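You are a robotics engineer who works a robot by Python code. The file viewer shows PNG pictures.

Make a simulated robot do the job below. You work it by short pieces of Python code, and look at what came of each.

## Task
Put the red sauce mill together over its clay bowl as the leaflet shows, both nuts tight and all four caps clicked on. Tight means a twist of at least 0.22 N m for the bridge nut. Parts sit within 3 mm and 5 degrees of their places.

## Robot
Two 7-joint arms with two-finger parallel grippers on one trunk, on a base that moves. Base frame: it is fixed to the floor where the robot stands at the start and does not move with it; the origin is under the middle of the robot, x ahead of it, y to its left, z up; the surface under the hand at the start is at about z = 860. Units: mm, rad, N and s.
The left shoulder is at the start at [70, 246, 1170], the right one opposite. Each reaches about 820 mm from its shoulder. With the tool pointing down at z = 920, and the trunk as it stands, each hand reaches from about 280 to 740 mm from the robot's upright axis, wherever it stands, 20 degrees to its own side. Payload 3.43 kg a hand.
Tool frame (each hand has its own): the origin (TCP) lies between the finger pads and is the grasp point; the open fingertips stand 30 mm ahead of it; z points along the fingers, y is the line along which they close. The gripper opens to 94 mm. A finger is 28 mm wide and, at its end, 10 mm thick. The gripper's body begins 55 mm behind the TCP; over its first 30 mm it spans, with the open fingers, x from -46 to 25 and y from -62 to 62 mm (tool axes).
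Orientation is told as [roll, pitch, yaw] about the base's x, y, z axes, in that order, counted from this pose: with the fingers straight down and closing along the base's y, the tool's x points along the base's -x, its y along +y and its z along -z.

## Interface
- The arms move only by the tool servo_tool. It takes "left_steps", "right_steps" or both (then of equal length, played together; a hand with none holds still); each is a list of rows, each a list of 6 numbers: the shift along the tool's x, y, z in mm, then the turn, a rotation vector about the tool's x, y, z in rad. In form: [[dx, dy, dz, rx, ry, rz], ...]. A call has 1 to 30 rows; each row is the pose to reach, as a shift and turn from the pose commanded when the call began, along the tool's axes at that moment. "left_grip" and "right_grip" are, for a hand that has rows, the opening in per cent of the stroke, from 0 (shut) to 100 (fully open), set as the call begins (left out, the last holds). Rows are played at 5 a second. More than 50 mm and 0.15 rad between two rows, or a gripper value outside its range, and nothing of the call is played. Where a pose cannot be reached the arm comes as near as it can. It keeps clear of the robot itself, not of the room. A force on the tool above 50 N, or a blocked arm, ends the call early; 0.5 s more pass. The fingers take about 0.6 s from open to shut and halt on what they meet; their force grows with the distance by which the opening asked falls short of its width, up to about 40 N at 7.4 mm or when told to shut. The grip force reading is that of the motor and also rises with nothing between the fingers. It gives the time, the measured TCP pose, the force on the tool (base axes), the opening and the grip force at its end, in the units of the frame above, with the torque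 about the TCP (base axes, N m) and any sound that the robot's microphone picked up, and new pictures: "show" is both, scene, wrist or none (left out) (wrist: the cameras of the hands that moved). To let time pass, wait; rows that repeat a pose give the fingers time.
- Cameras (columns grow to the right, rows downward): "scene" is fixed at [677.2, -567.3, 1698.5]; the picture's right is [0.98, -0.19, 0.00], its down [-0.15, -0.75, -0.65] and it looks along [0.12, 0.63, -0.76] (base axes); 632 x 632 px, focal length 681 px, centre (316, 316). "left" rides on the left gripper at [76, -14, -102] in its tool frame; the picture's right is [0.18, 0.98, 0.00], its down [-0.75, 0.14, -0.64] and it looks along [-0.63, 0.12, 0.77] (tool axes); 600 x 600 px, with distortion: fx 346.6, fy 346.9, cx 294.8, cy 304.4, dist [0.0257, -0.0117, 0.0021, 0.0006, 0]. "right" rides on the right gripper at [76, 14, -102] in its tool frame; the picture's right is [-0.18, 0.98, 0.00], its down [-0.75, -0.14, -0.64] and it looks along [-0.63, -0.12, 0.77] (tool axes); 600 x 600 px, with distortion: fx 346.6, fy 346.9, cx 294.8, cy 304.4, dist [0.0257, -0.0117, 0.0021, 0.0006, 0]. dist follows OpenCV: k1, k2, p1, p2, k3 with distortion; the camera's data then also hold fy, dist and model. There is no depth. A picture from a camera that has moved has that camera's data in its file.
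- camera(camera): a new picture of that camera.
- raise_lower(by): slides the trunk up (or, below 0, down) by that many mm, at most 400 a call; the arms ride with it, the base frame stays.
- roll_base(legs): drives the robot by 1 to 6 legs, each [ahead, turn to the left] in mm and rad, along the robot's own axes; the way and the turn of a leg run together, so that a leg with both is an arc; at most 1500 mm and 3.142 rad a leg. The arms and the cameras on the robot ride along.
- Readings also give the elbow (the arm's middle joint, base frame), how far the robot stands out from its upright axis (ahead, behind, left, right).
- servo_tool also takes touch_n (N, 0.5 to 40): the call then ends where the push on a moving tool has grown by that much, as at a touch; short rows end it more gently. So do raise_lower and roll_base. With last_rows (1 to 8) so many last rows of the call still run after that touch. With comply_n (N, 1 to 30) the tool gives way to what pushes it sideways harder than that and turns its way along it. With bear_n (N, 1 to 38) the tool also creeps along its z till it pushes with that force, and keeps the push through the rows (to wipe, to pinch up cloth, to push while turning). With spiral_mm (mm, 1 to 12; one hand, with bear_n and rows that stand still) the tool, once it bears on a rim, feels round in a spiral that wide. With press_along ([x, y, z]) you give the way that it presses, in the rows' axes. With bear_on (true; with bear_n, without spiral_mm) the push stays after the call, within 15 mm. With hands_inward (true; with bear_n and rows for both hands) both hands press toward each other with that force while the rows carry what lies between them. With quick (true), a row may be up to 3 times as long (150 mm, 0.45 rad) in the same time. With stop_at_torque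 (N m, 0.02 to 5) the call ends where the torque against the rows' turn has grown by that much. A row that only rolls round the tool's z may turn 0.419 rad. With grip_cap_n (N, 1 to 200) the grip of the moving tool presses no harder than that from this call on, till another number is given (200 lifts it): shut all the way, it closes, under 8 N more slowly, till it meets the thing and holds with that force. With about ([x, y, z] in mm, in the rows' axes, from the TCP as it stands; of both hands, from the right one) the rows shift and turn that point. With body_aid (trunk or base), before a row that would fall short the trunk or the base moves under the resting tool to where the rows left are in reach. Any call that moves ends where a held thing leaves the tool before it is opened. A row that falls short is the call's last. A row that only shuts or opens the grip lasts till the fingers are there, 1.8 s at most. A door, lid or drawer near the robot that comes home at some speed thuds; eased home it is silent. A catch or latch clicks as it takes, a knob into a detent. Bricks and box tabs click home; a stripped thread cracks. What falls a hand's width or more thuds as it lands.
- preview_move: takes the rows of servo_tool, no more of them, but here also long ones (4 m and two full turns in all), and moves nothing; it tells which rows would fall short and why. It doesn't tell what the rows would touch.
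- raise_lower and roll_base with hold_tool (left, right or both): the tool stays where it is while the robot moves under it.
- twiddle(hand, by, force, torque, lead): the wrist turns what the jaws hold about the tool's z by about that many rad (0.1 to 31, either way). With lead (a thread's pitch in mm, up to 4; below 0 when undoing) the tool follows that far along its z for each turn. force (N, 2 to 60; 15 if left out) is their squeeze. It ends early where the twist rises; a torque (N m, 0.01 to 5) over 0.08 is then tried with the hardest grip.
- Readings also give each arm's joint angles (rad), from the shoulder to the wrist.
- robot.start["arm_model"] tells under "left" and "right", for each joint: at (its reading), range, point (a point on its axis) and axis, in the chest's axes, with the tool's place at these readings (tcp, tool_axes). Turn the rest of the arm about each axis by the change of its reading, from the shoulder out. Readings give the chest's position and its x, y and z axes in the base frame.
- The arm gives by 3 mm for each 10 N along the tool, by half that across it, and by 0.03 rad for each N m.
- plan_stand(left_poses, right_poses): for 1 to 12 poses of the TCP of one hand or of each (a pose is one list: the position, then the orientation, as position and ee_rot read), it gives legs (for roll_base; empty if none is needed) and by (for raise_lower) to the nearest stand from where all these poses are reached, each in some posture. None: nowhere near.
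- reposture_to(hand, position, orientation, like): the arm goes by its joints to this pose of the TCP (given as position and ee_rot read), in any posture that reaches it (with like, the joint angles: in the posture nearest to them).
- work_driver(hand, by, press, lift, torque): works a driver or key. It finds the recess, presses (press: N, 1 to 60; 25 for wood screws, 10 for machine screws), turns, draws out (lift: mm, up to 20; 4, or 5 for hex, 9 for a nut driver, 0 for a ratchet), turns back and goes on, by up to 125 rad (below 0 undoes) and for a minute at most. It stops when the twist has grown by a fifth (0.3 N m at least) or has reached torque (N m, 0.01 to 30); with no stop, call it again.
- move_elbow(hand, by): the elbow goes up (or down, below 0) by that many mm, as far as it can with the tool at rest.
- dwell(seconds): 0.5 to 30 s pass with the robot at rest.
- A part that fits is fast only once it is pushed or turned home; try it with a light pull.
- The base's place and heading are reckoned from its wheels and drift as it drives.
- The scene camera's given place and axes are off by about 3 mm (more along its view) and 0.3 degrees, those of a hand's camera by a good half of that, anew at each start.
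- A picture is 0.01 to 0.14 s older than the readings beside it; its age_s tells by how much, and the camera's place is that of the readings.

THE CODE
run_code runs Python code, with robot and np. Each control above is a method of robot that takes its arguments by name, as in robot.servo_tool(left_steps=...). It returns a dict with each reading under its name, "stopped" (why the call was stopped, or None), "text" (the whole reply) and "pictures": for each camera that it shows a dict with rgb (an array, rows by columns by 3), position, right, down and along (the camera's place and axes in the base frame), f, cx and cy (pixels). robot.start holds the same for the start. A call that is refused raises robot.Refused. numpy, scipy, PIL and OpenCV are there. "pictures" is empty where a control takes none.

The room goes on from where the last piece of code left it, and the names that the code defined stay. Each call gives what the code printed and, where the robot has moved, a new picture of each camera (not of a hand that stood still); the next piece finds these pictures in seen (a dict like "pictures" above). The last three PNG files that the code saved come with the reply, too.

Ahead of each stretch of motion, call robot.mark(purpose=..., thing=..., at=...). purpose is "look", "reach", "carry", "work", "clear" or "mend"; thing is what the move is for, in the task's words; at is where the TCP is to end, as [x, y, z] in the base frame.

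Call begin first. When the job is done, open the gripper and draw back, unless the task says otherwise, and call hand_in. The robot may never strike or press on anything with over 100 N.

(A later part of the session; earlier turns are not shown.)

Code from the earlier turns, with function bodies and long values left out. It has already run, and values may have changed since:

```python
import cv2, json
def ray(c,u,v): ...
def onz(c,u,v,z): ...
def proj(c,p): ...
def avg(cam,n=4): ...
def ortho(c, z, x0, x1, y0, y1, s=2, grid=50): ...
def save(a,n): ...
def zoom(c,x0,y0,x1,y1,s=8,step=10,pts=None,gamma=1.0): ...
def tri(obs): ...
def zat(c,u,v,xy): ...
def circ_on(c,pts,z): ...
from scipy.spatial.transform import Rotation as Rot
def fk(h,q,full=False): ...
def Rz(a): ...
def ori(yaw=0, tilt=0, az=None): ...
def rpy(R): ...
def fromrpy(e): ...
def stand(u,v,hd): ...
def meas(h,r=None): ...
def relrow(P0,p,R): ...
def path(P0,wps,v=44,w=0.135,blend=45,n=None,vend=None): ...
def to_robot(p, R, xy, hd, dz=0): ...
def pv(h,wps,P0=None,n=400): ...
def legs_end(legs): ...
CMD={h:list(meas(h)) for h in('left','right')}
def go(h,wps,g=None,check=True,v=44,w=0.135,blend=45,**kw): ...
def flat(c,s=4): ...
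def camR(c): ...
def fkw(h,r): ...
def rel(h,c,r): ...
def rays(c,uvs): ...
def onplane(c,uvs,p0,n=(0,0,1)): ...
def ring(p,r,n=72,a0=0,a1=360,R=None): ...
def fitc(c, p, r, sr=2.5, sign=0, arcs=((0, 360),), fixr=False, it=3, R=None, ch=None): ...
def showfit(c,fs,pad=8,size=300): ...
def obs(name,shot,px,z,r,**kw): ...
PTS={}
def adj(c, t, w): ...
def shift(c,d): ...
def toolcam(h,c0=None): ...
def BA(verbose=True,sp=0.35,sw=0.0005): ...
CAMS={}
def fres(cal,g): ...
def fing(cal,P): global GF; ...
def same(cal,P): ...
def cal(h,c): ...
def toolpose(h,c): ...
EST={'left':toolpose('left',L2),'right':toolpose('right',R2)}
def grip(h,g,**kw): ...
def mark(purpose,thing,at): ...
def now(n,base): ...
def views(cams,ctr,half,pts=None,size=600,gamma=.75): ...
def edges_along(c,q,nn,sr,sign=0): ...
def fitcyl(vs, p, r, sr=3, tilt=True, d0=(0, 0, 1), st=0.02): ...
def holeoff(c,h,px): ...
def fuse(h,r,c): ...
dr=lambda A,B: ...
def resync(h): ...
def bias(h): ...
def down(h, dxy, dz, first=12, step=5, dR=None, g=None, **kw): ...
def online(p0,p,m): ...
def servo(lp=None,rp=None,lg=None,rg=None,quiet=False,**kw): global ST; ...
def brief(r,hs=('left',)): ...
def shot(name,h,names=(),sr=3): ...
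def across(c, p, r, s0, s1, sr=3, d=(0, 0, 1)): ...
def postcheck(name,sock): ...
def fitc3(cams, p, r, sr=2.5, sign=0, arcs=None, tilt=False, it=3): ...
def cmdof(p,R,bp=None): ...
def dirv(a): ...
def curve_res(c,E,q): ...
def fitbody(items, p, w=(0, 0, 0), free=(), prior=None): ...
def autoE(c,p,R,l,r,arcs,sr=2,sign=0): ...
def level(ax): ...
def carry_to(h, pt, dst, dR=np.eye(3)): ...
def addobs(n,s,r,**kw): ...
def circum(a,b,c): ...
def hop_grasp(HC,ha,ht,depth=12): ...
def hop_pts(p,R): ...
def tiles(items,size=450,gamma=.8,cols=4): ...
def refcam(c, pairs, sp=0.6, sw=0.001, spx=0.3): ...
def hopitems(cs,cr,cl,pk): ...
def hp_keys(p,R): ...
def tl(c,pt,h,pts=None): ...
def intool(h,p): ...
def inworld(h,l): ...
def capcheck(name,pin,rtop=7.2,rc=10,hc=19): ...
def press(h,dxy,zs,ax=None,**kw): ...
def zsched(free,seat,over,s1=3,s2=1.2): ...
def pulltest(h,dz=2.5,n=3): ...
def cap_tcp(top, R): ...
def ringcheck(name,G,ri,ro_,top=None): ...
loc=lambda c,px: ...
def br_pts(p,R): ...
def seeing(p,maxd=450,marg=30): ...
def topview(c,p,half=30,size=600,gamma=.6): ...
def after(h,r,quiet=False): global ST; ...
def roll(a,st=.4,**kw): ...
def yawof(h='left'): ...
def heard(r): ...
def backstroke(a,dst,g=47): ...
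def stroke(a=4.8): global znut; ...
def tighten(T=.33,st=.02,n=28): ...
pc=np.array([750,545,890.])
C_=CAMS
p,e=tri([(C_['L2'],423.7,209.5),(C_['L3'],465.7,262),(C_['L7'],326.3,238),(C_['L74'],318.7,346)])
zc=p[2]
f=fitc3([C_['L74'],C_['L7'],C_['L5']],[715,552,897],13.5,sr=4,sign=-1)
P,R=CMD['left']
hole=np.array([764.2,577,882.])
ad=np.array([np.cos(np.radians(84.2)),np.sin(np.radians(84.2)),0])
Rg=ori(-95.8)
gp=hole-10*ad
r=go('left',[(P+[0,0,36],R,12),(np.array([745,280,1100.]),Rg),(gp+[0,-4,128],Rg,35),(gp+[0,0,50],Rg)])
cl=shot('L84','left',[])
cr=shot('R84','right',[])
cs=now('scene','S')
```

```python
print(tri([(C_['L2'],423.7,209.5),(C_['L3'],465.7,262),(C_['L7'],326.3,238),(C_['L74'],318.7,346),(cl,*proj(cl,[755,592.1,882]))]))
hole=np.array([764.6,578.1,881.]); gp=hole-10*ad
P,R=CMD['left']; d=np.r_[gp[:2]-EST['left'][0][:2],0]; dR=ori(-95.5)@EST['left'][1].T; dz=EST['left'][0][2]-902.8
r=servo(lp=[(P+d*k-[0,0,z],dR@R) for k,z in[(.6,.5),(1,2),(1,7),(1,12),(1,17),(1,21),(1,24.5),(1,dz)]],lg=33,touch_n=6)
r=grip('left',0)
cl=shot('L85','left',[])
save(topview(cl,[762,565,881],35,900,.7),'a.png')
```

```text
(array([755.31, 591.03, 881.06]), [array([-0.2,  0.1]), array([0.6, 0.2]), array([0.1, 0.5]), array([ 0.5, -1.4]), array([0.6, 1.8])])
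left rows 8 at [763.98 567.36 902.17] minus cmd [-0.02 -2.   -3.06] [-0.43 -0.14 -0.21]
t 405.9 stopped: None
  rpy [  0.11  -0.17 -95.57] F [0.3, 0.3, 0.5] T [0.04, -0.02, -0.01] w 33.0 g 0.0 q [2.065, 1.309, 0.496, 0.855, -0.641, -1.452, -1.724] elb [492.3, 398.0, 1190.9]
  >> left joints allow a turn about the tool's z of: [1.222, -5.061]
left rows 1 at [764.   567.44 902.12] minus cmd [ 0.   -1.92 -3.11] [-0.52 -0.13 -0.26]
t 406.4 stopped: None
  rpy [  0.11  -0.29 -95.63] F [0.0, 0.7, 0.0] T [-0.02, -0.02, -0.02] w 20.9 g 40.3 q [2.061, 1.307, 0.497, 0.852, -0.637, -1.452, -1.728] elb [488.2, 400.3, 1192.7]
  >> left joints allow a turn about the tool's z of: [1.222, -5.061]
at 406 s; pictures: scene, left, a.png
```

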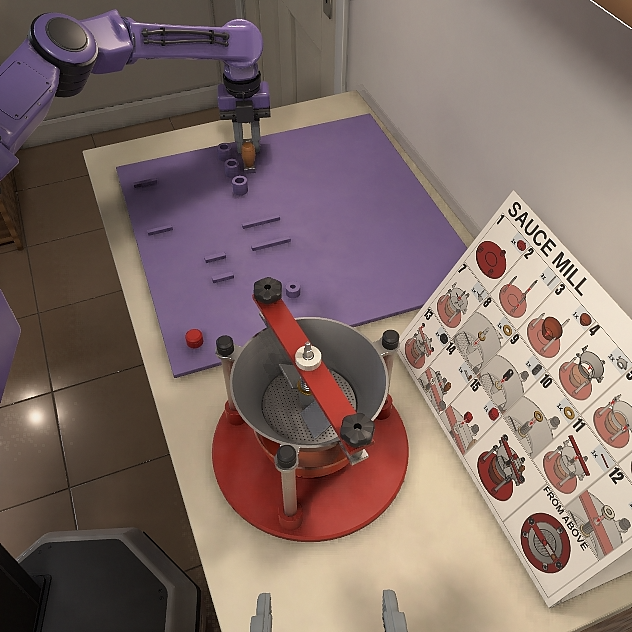

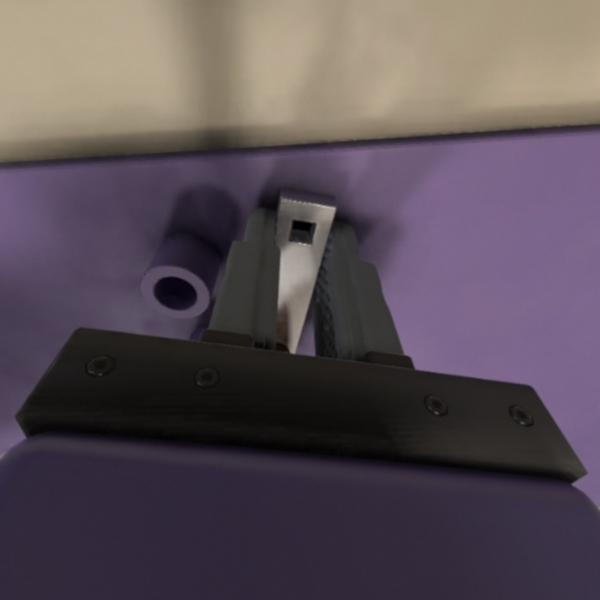

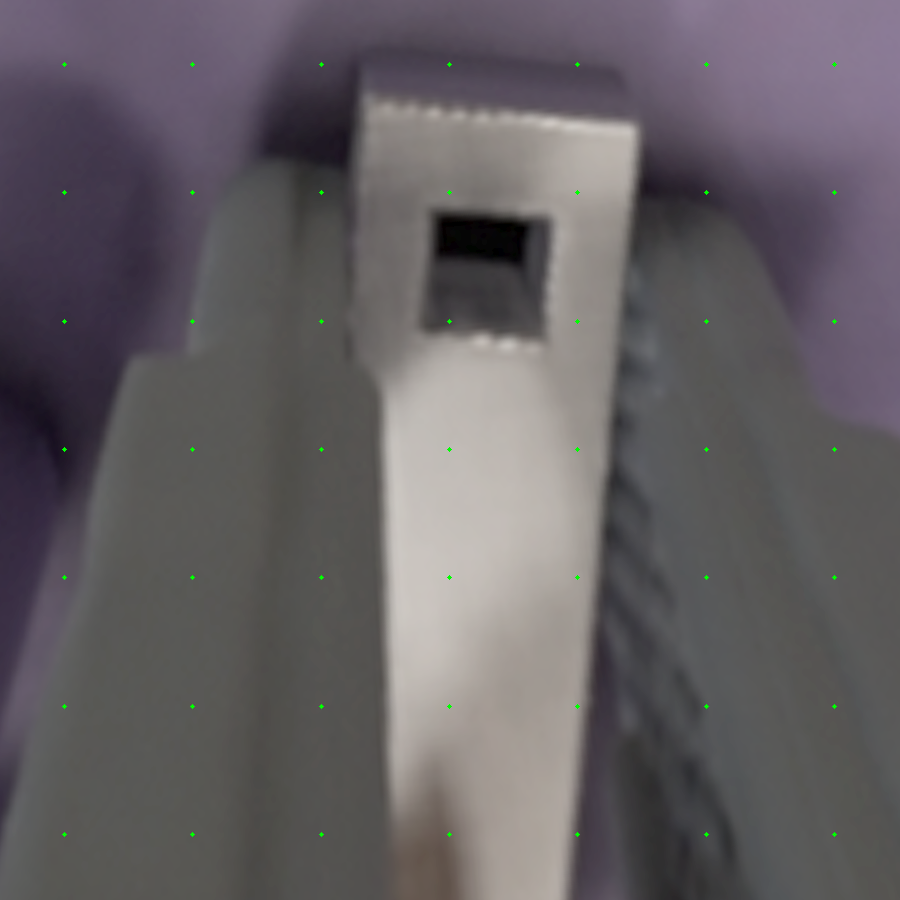

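```python
GK=intool('left',[764.92,578.43,881]); print(GK)
def tv(c,p,half=12,size=460,ang=16.4):
    z=topview(c,p,half,size,.7); k=(size-1)/2/half; o=(size-1)/2
    for a in(ang,ang+90):
        d=np.array([np.cos(np.radians(a)),-np.sin(np.radians(a))]); n=np.array([-d[1],d[0]])
        for s in(-4.2,4.2):
            for t in np.linspace(-11,11,23):
                q=o+k*(s*n+t*d); cv2.circle(z,(int(q[0]),int(q[1])),1,(0,255,255),-1)
    return z
L=[('L57',[758.3,-111]),('L62',[757.2,-111.8]),('L76',[758.3,-111]),('L77',[758.3,-111]),('L65',[758,-111.8]),('L73',[756,-111.4]),('L72',[756,-111.4]),('L61',[759.5,-110.7])]
T=[tv(CAMS[n],np.r_[p,1081]) for n,p in L]
save(np.vstack([np.hstack(T[:4]),np.hstack(T[4:])]),'a.png')
save(np.hstack([topview(c,[758,-111,1000],75,900,.7) for c in (CAMS['L60'],cs)]),'b.png')
```

```text
[11.14 -0.18 21.06]
at 406 s; pictures: a.png, b.png
```

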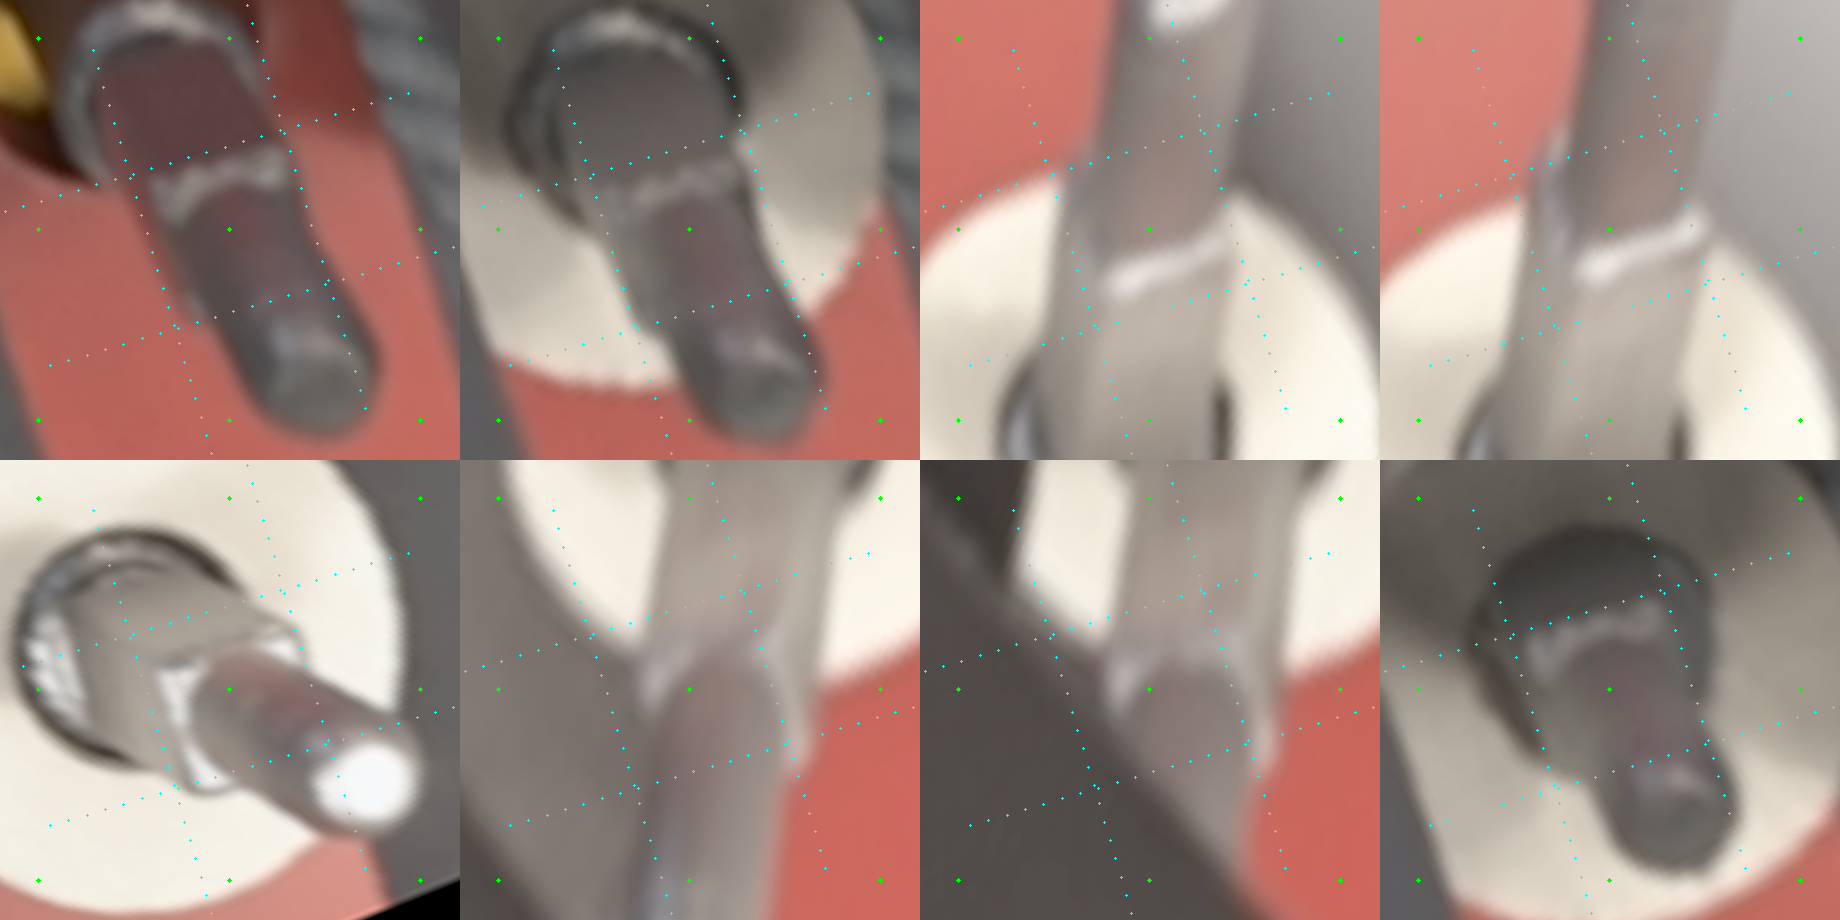

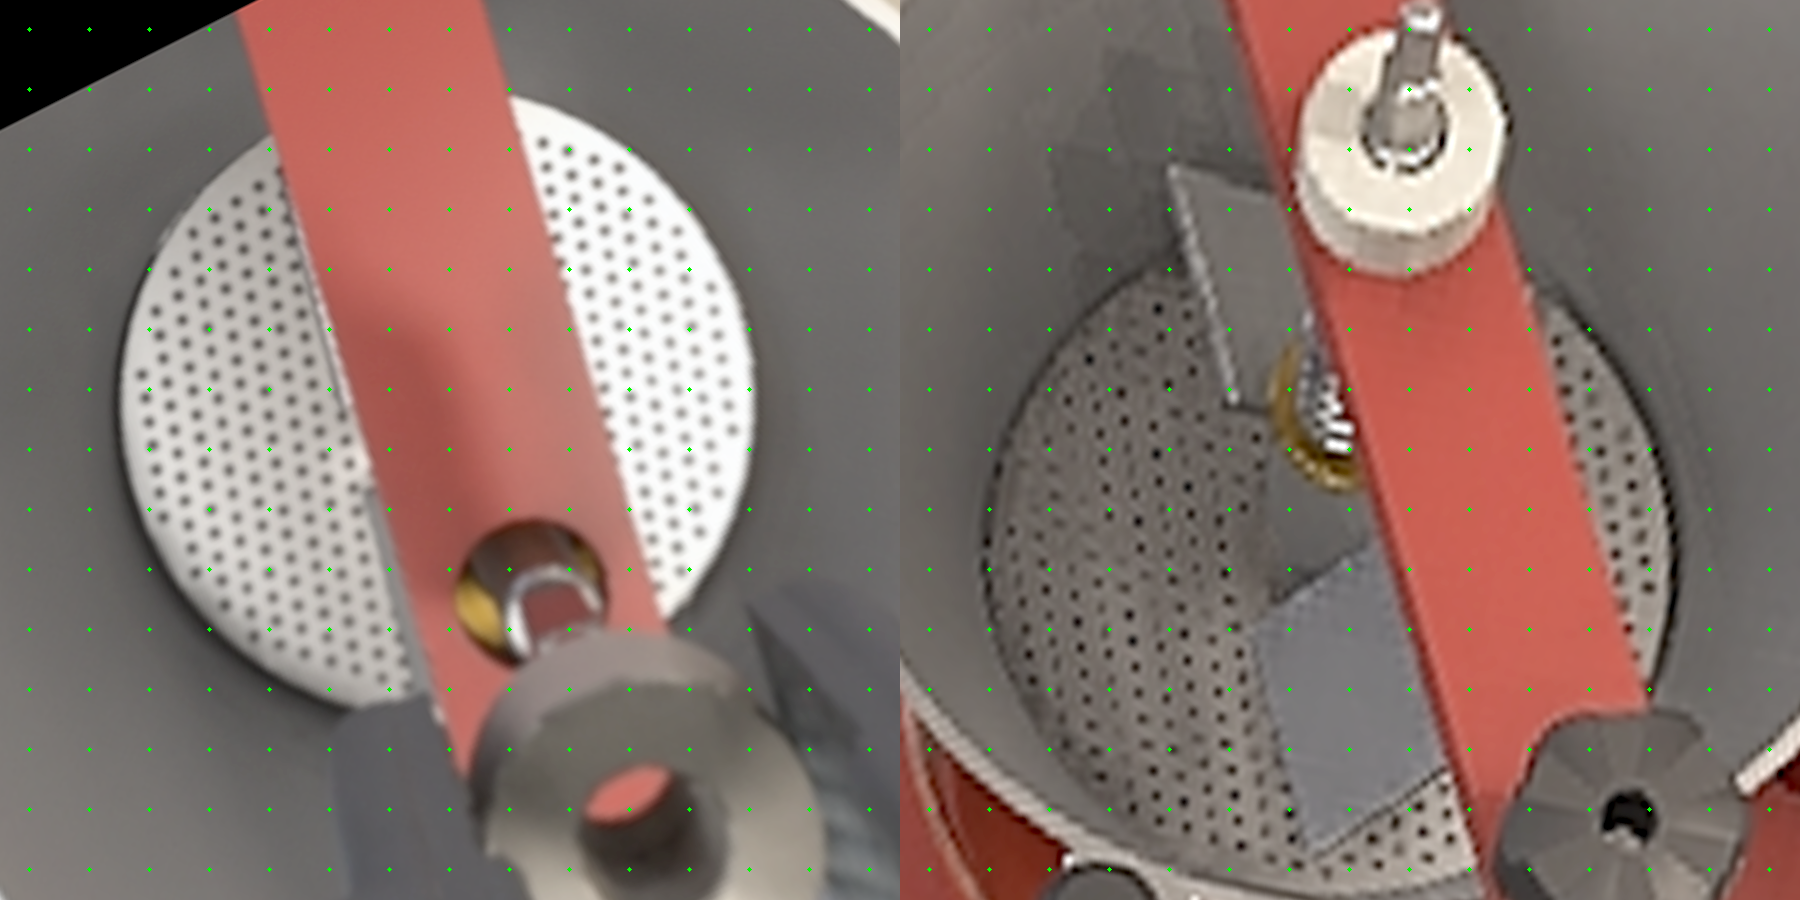

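```python
P,R=CMD['left']; Rg=ori(-74); SH=np.array([758.0,-110.6,1093.])
tg=SH+[0,0,14+31.4]-Rg@GK*[1,1,0]
Rc=Rz(np.radians(.2))@Rg
wps=[(P+[0,0,75],R,35),(np.array([745,170,1146.]),ori(-80)),(tg+[0,12,10],Rc,10),(tg+[0.5,.8,.5],Rc)]
p=path(CMD['left'],wps,44,.135,45); print(len(p),pv('left',p))
mark('carry','crank',tg-[0,0,37])
r=go('left',wps); print(heard(r))
cl=shot('L86','left',[]); cr=shot('R86','right',[]); cs=now('scene','S')
def sq(p,a,yaw,n=7):
    Rm=Rz(np.radians(yaw)); t=np.linspace(-a,a,n); return np.array([p+Rm@[x,y,0] for x in t for y in(-a,a)]+[p+Rm@[y,x,0] for x in t for y in(-a,a)])
def bar(p,yaw):
    Rm=Rz(np.radians(yaw)); return np.array([p+Rm@[x,y,0] for x in np.linspace(-13.3,84,40) for y in(-10.7,10.7)]+[p+Rm@[x,y,0] for x in(-13.3,84) for y in np.linspace(-10.7,10.7,9)])
w=inworld('left',GK); print('hole top',w,yawof())
pts=np.vstack([sq(w,4.65,yawof()),bar(w,yawof()),bar(w-[0,0,10],yawof()),ring(SH,2.5,12),sq(SH-[0,0,12],4,16),ring(SH-[0,0,23.5],15,30)])
save(np.vstack([views([cl,cr,cs],SH+[0,0,2],36,p_,620,.7) for p_ in(pts,None)]),'a.png')
save(views([cr,cs],SH+[10,-35,20],80,pts,900,.7),'b.png')
```

```text
20 every row is in reach
left rows 20 at [ 761.91 -121.04 1139.35] minus cmd [ 0.17 -0.59  0.45] [-0.06  0.14 -0.03]
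t 411.0 stopped: None
  rpy [ -0.17   0.   -73.85] F [-0.6, -0.3, -1.4] T [0.02, 0.02, 0.02] w 20.9 g 40.2 q [2.349, 0.272, 1.012, 1.492, -0.281, -1.686, 0.295] elb [583.2, 161.4, 1364.4]
  >> left joints allow a turn about the tool's z of: [4.189, -3.316]
{'pop': 18, 'snap': 18}
hole top [ 758.59 -110.42 1118.29] -73.83179940114604
at 411 s; pictures: scene, left, a.png, b.png
```

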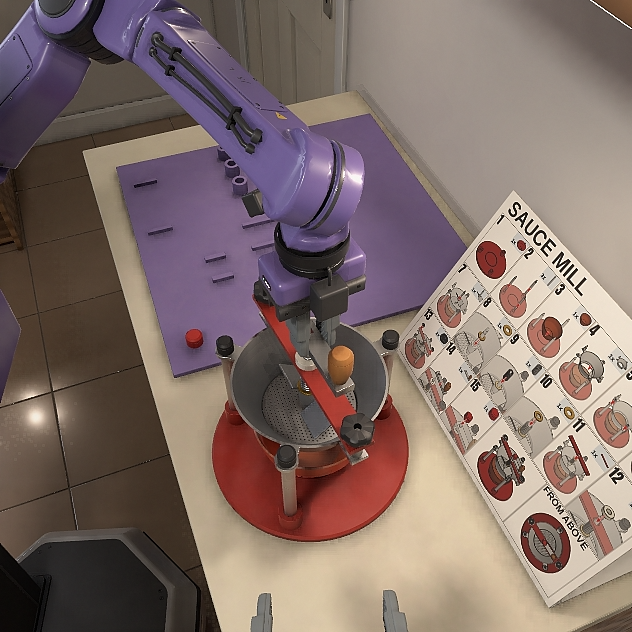

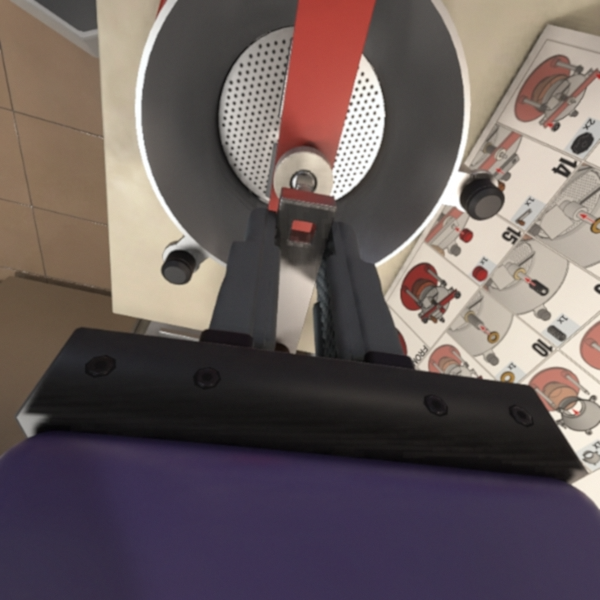

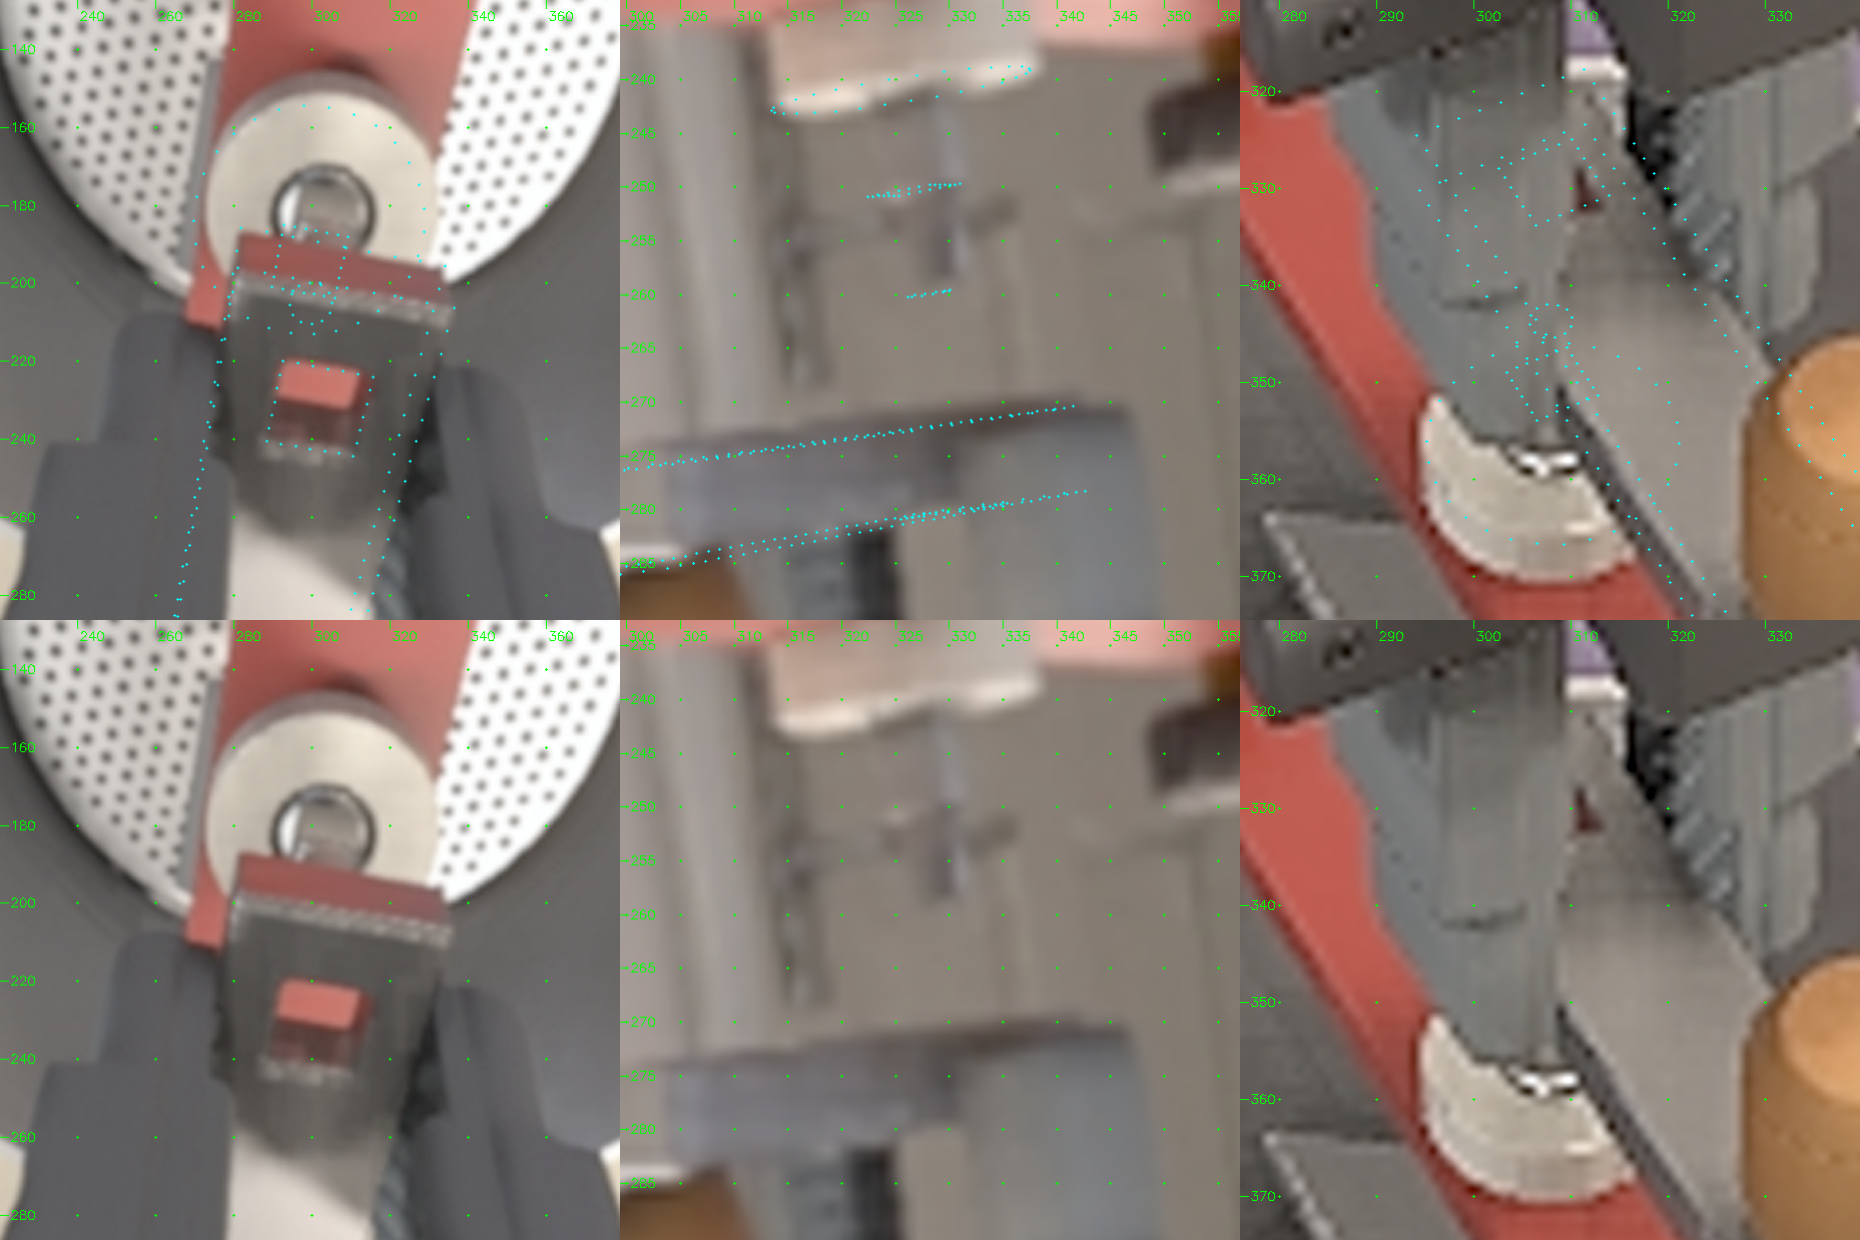

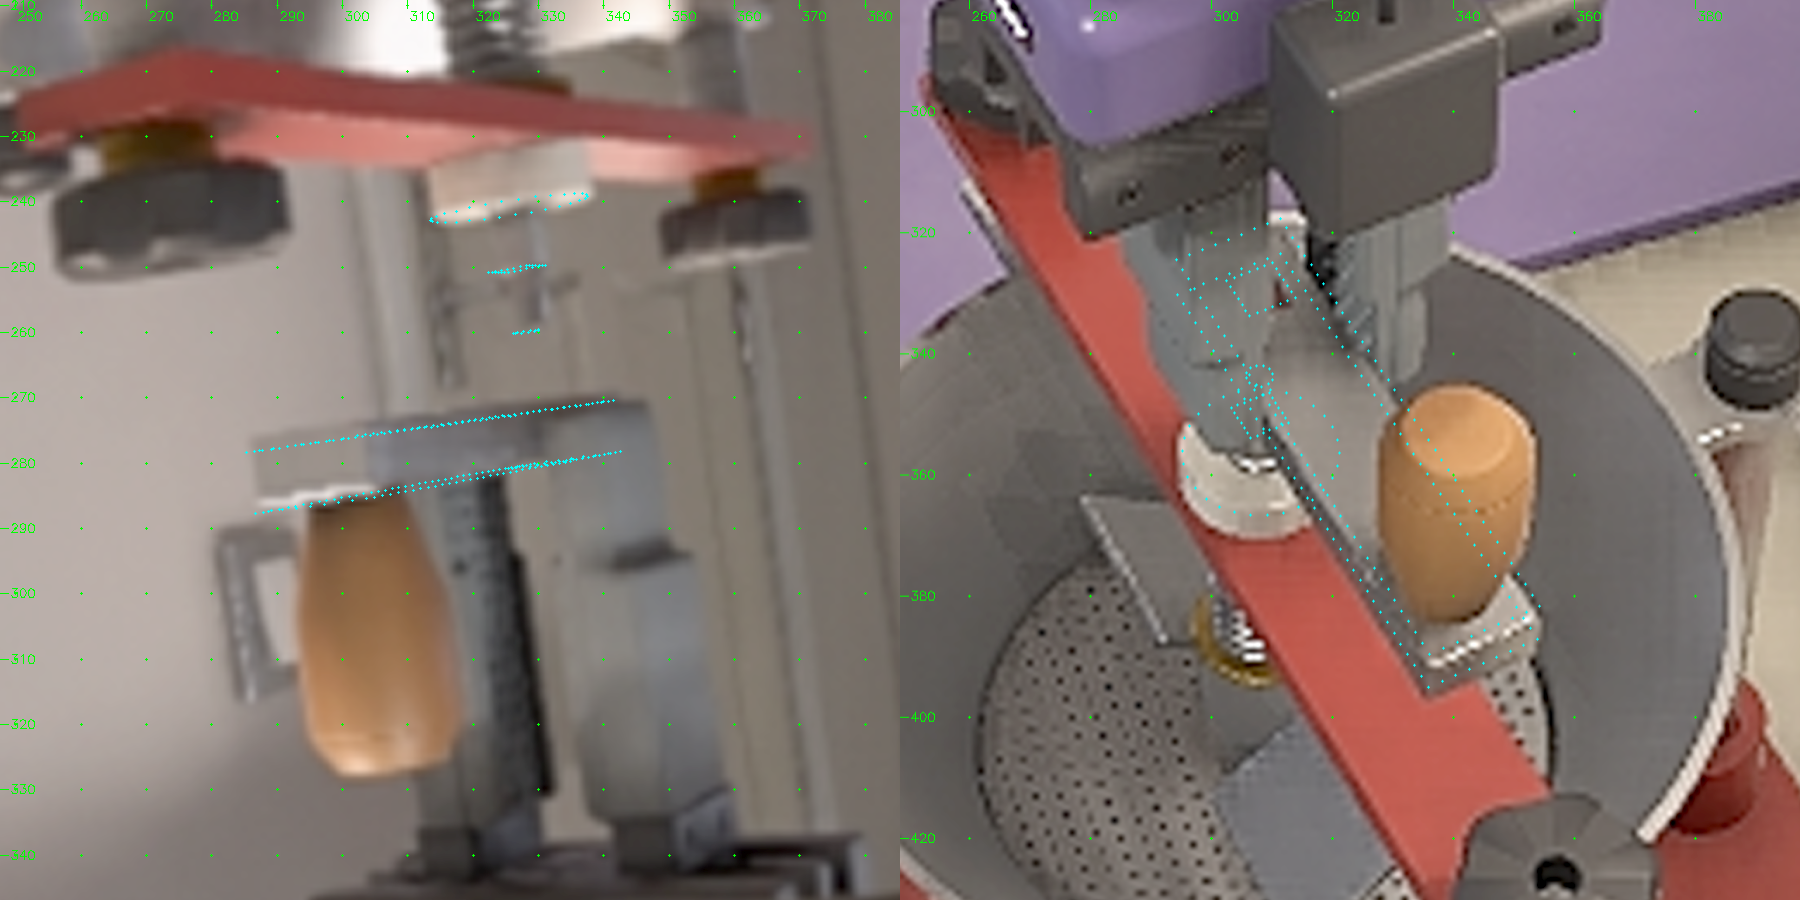

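```python
for z in(1068.8,1069.8):
    fo=fitc(cl,[759.3,-108.8,z],15,sr=3,sign=-1,arcs=((20,195),)); fi=fitc(cl,[759.3,-108.8,z],6.5,sr=2,sign=1,arcs=((10,200),))
    print(z,fo['p'],fo['r'],fo['rms'],fi['p'],fi['r'],fi['rms'],'tool',intool('left',fi['p'])-GK)
cs84=dict(cs)
print('bush right',across(cr,np.r_[SH[:2],1069.],15,-8,-3,sr=2.5))
print('knob right',across(cr,inworld('left',GK+[-72,0,0]),11.8,22,32,sr=3), 'knob scene',across(cs,inworld('left',GK+[-72,0,0]),11.8,24,34,sr=3))
save(np.hstack([topview(cl,np.r_[w[:2],1069.3],20,700,.7),topview(cl,w,20,700,.7)]),'a.png')
```

```text
1068.8 [ 759.2  -109.05 1068.8 ] 15.404746819137737 0.09497638670415602 [ 759.22 -108.88 1068.8 ] 6.903815793462634 0.07291355299872931 tool [ 1.31  1.17 49.49]
1069.8 [ 759.01 -108.72 1069.8 ] 15.318834291031006 0.09497628745198236 [ 759.03 -108.54 1069.8 ] 6.860570194765091 0.05082141294676328 tool [ 1.69  1.08 48.49]
bush right (array([-0.98,  0.18,  0.  ]), np.float64(1.0407863969201596), np.float64(15.302860584158202))
knob right (array([-0.96,  0.26,  0.  ]), np.float64(1.0103321552072018), np.float64(13.371019281275867)) knob scene (array([-0.97,  0.25,  0.  ]), np.float64(-0.10349922224353492), np.float64(13.110846245533452))
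at 411 s; pictures: a.png
```

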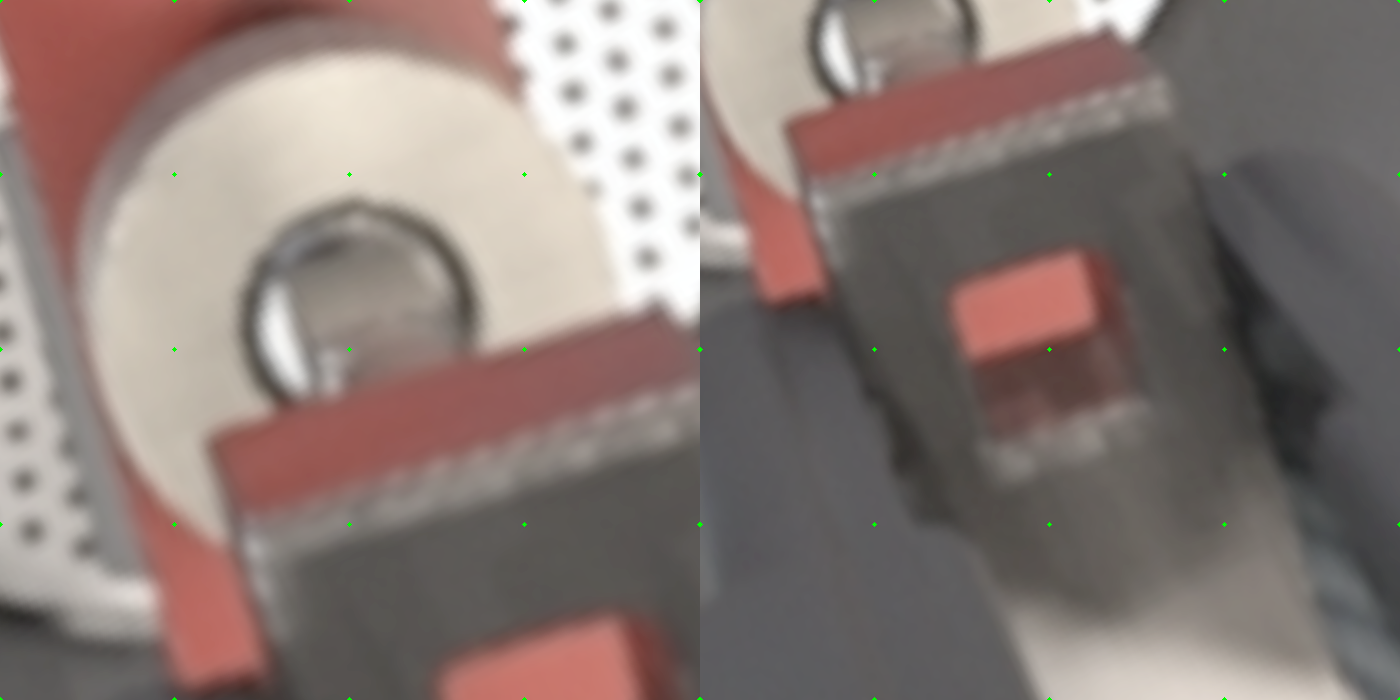

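```python
d_=np.array([np.cos(np.radians(-74)),np.sin(np.radians(-74)),0]); dR=Rot.from_rotvec(np.cross(d_,[0,0,1])*np.radians(.8)).as_matrix()
pt=inworld('left',GK+[0,0,5]); P,R=carry_to('left',pt,pt+[.15,1.25,0],dR)
zs=[2,6,10,13,15,17,19,22,25,27,29,31,33.5,36,38,39.5,41]
r=servo(lp=[(P-[0,0,z],R) for z in zs],touch_n=5); print(heard(r))
cl=shot('L87','left',[]); cr=shot('R87','right',[]); cs=now('scene','S')
w=inworld('left',GK); print('hole top',w,yawof())
save(views([cl,cr,cs],SH+[0,0,-12],30,None,620,.7),'a.png')
```

```text
left rows 17 at [ 761.26 -120.41 1102.87] minus cmd [-0.53 -1.56  0.  ] [-0.23  0.07 -0.14]
t 415.0 stopped: stopped in row 17 (left hand): the force on the tool changed by as much as was asked; the commanded pose now lies on the row's line, as far along as the tool got
  rpy [ -0.11  -0.97 -74.03] F [-0.2, -0.2, 0.0] T [0.05, 0.04, 0.0] w 20.9 g 40.1 q [2.302, 0.298, 0.997, 1.559, -0.38, -1.574, 0.278] elb [591.8, 167.3, 1350.5]
  >> left joints allow a turn about the tool's z of: [4.189, -3.316]
{'pop': 18, 'snap': 18}
hole top [ 758.07 -110.13 1081.62] -73.94177730098875
at 415 s; pictures: scene, left, a.png
```

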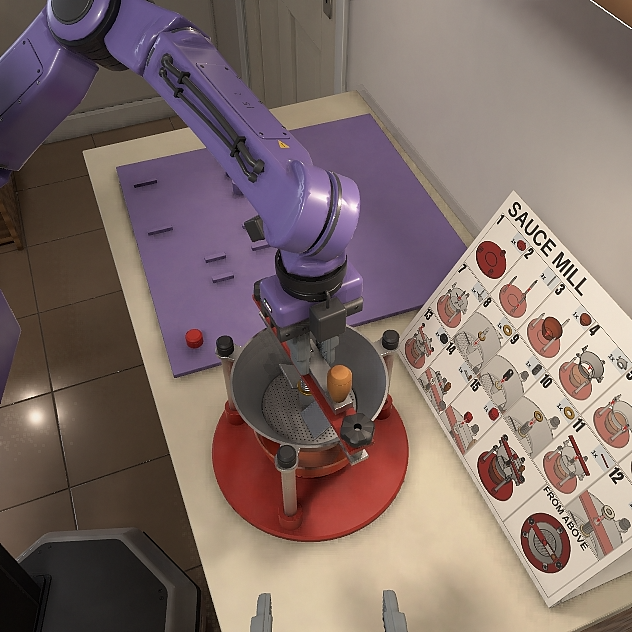

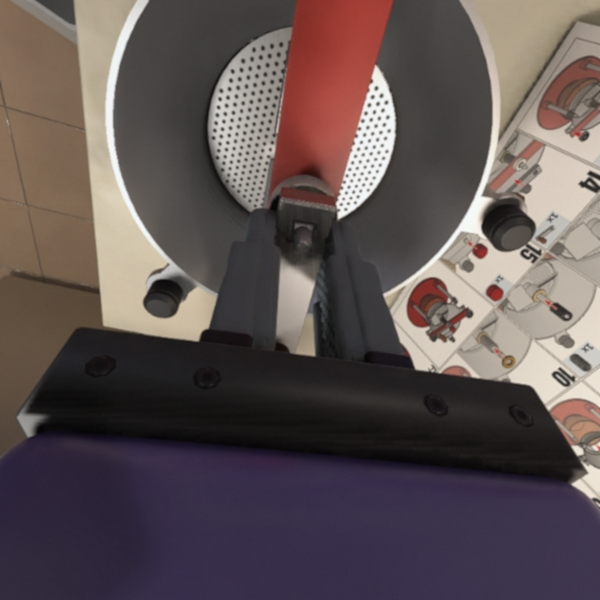

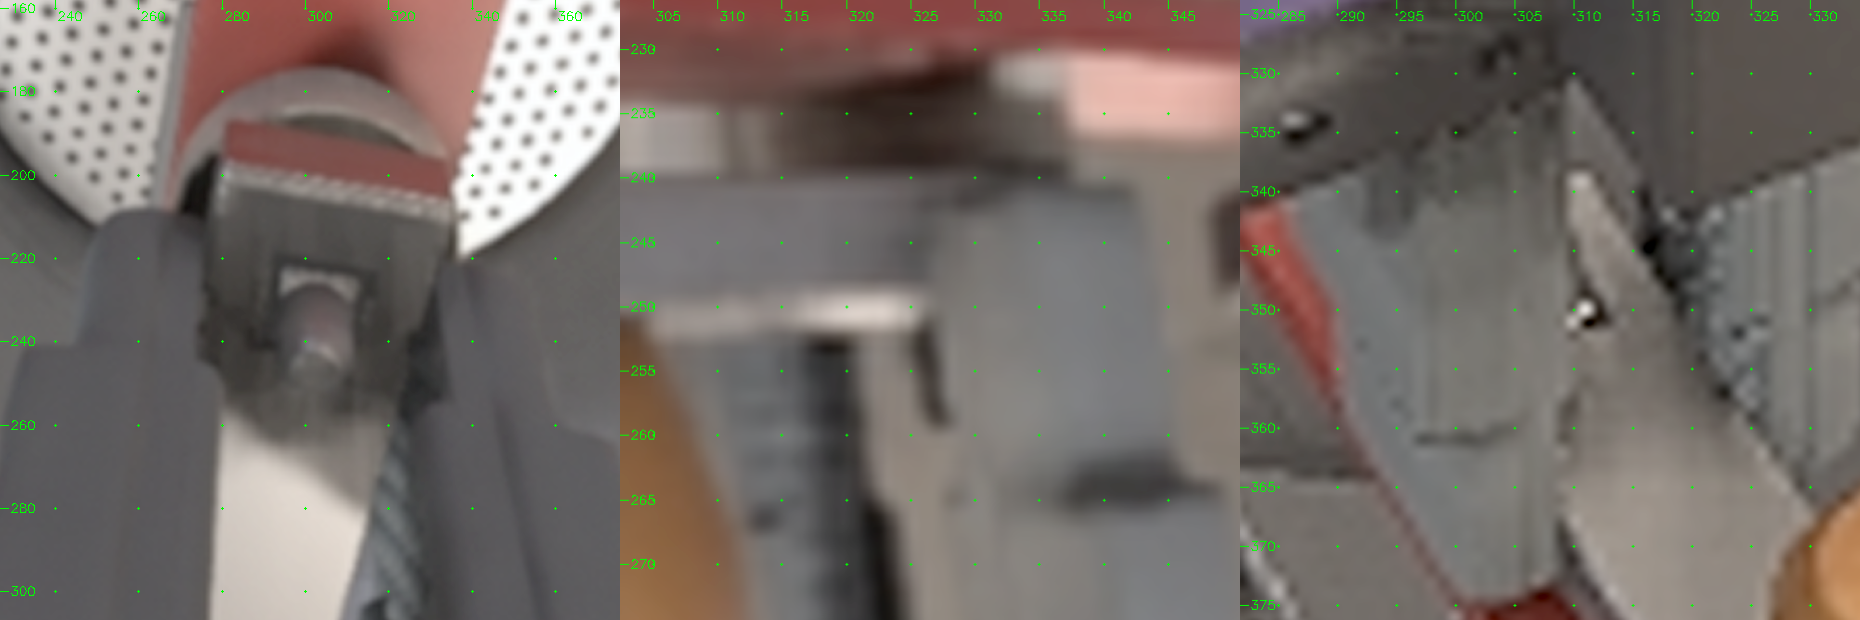

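```python
obs=[(C_['L63'],159.5,91),(C_['L64'],132,105),(C_['L72'],110.5,123),(C_['L73'],115.5,140.5),(C_['L69'],444.5,199),(C_['L67'],467,142)]
p,e=tri(obs); print(p,e)
f=fitc3([C_['L63'],C_['L64'],C_['L73'],C_['L69']],p,10,sr=4,sign=-1); print(f['p'],f['r'],f['rms'])
rc=f['p']
pts=np.vstack([ring(rc,f['r'],30),ring(rc-[0,0,2.5],13,30),ring([rc[0],rc[1],870.5],13,30)])
save(np.vstack([views([C_['L63'],C_['L64'],C_['L73']],rc-[0,0,8],24,pts,600,.7),views([C_['L69'],C_['R87'],cs],rc-[0,0,8],24,pts,600,.7)]),'a.png')
```

```text
[617.62  97.16 885.61] [array([-0.9, -0. ]), array([4.2, 1.4]), array([-1.6,  0.5]), array([0.2, 0.6]), array([-1.4, -0.1]), array([ 0.6, -0.7])]
[617.04  96.11 883.36] 10.05424669877839 0.5025813967906195
at 415 s; pictures: a.png
```

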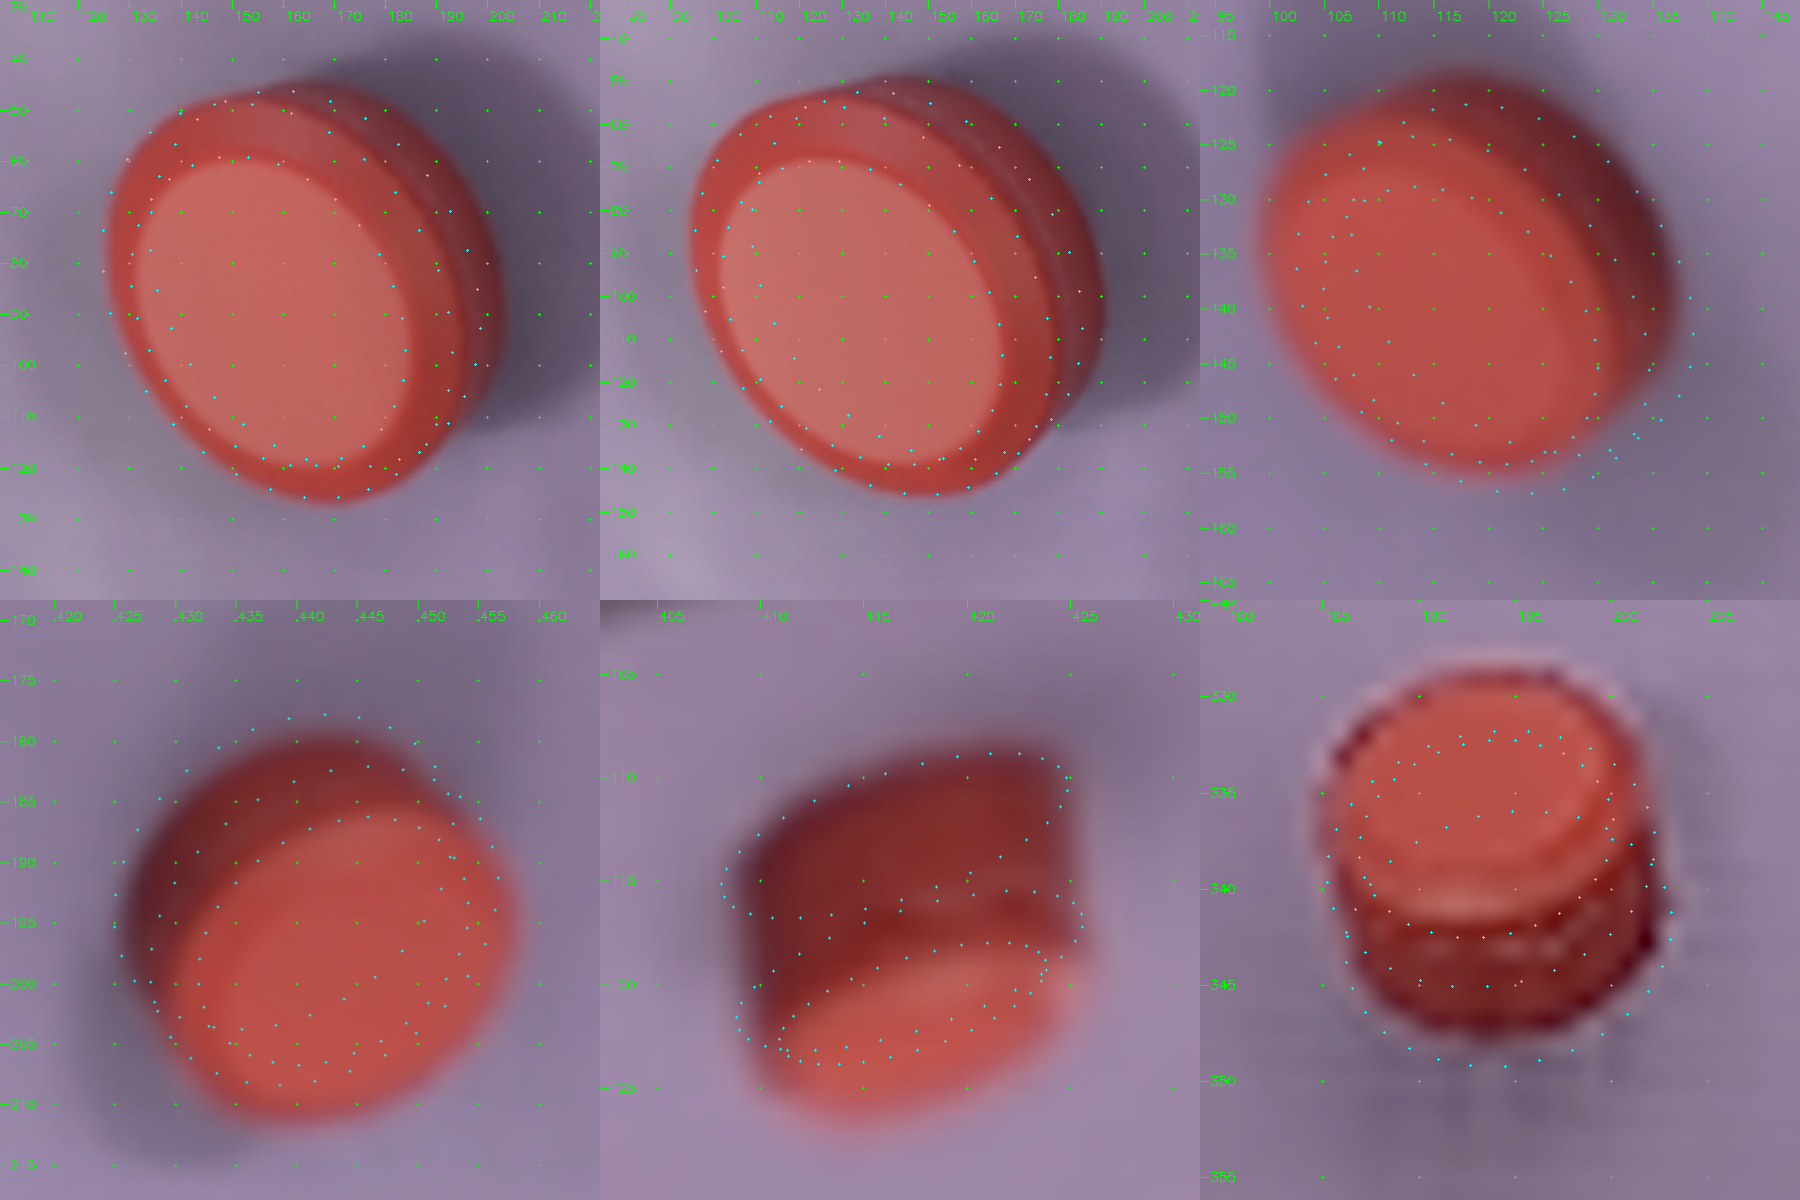

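```python
print(tri([(C_['L63'],158.3,89.3),(C_['L64'],134.5,103.5),(cs,193.3,333.6),(C_['R87'],418.3,122.8),(C_['L69'],444.8,199.3)]))
for n in('L63','L64'):
    f=fitc(C_[n],[617,97.5,888.5],9.7,sr=5,sign=-1); print(n,f['p'],f['r'],f['rms'])
rc=f['p'].copy()
pts=np.vstack([ring(rc,f['r'],30),ring(rc-[0,0,2.5],12.5,30),ring([rc[0],rc[1],870.5],12.5,30)])
save(np.vstack([views([C_['L63'],C_['L64'],C_['L73']],rc-[0,0,8],24,pts,600,.7),views([C_['L69'],C_['R87'],cs],rc-[0,0,8],24,pts,600,.7)]),'a.png')
P,R=CMD['left']
for yw in(-74,-45,-20):
    Rg=ori(yw)
    wps=[(P+[0,0,40],R,12),(np.array([690,20,1140.]),Rg,45),(rc+[5,0,150],Rg,40),(rc+[0,0,46],Rg),(rc+[0,0,17],Rg)]
    p=path(CMD['left'],wps,44,.135,45); print(yw,len(p),pv('left',p))
```

```text
(array([616.83,  98.2 , 886.93]), [array([-1. , -1.6]), array([-0.2, -0.8]), array([-0.4,  1.3]), array([-0.7,  0.9]), array([-0.3,  0.9])])
L63 [617.97  98.08 888.5 ] 9.69308399834899 0.07612642400518847
L64 [617.54  98.25 888.5 ] 9.658186910680191 0.08116686801585646
-74 13 every row is in reach
-45 13 every row is in reach
-20 16 every row is in reach
at 415 s; pictures: scene, a.png
```

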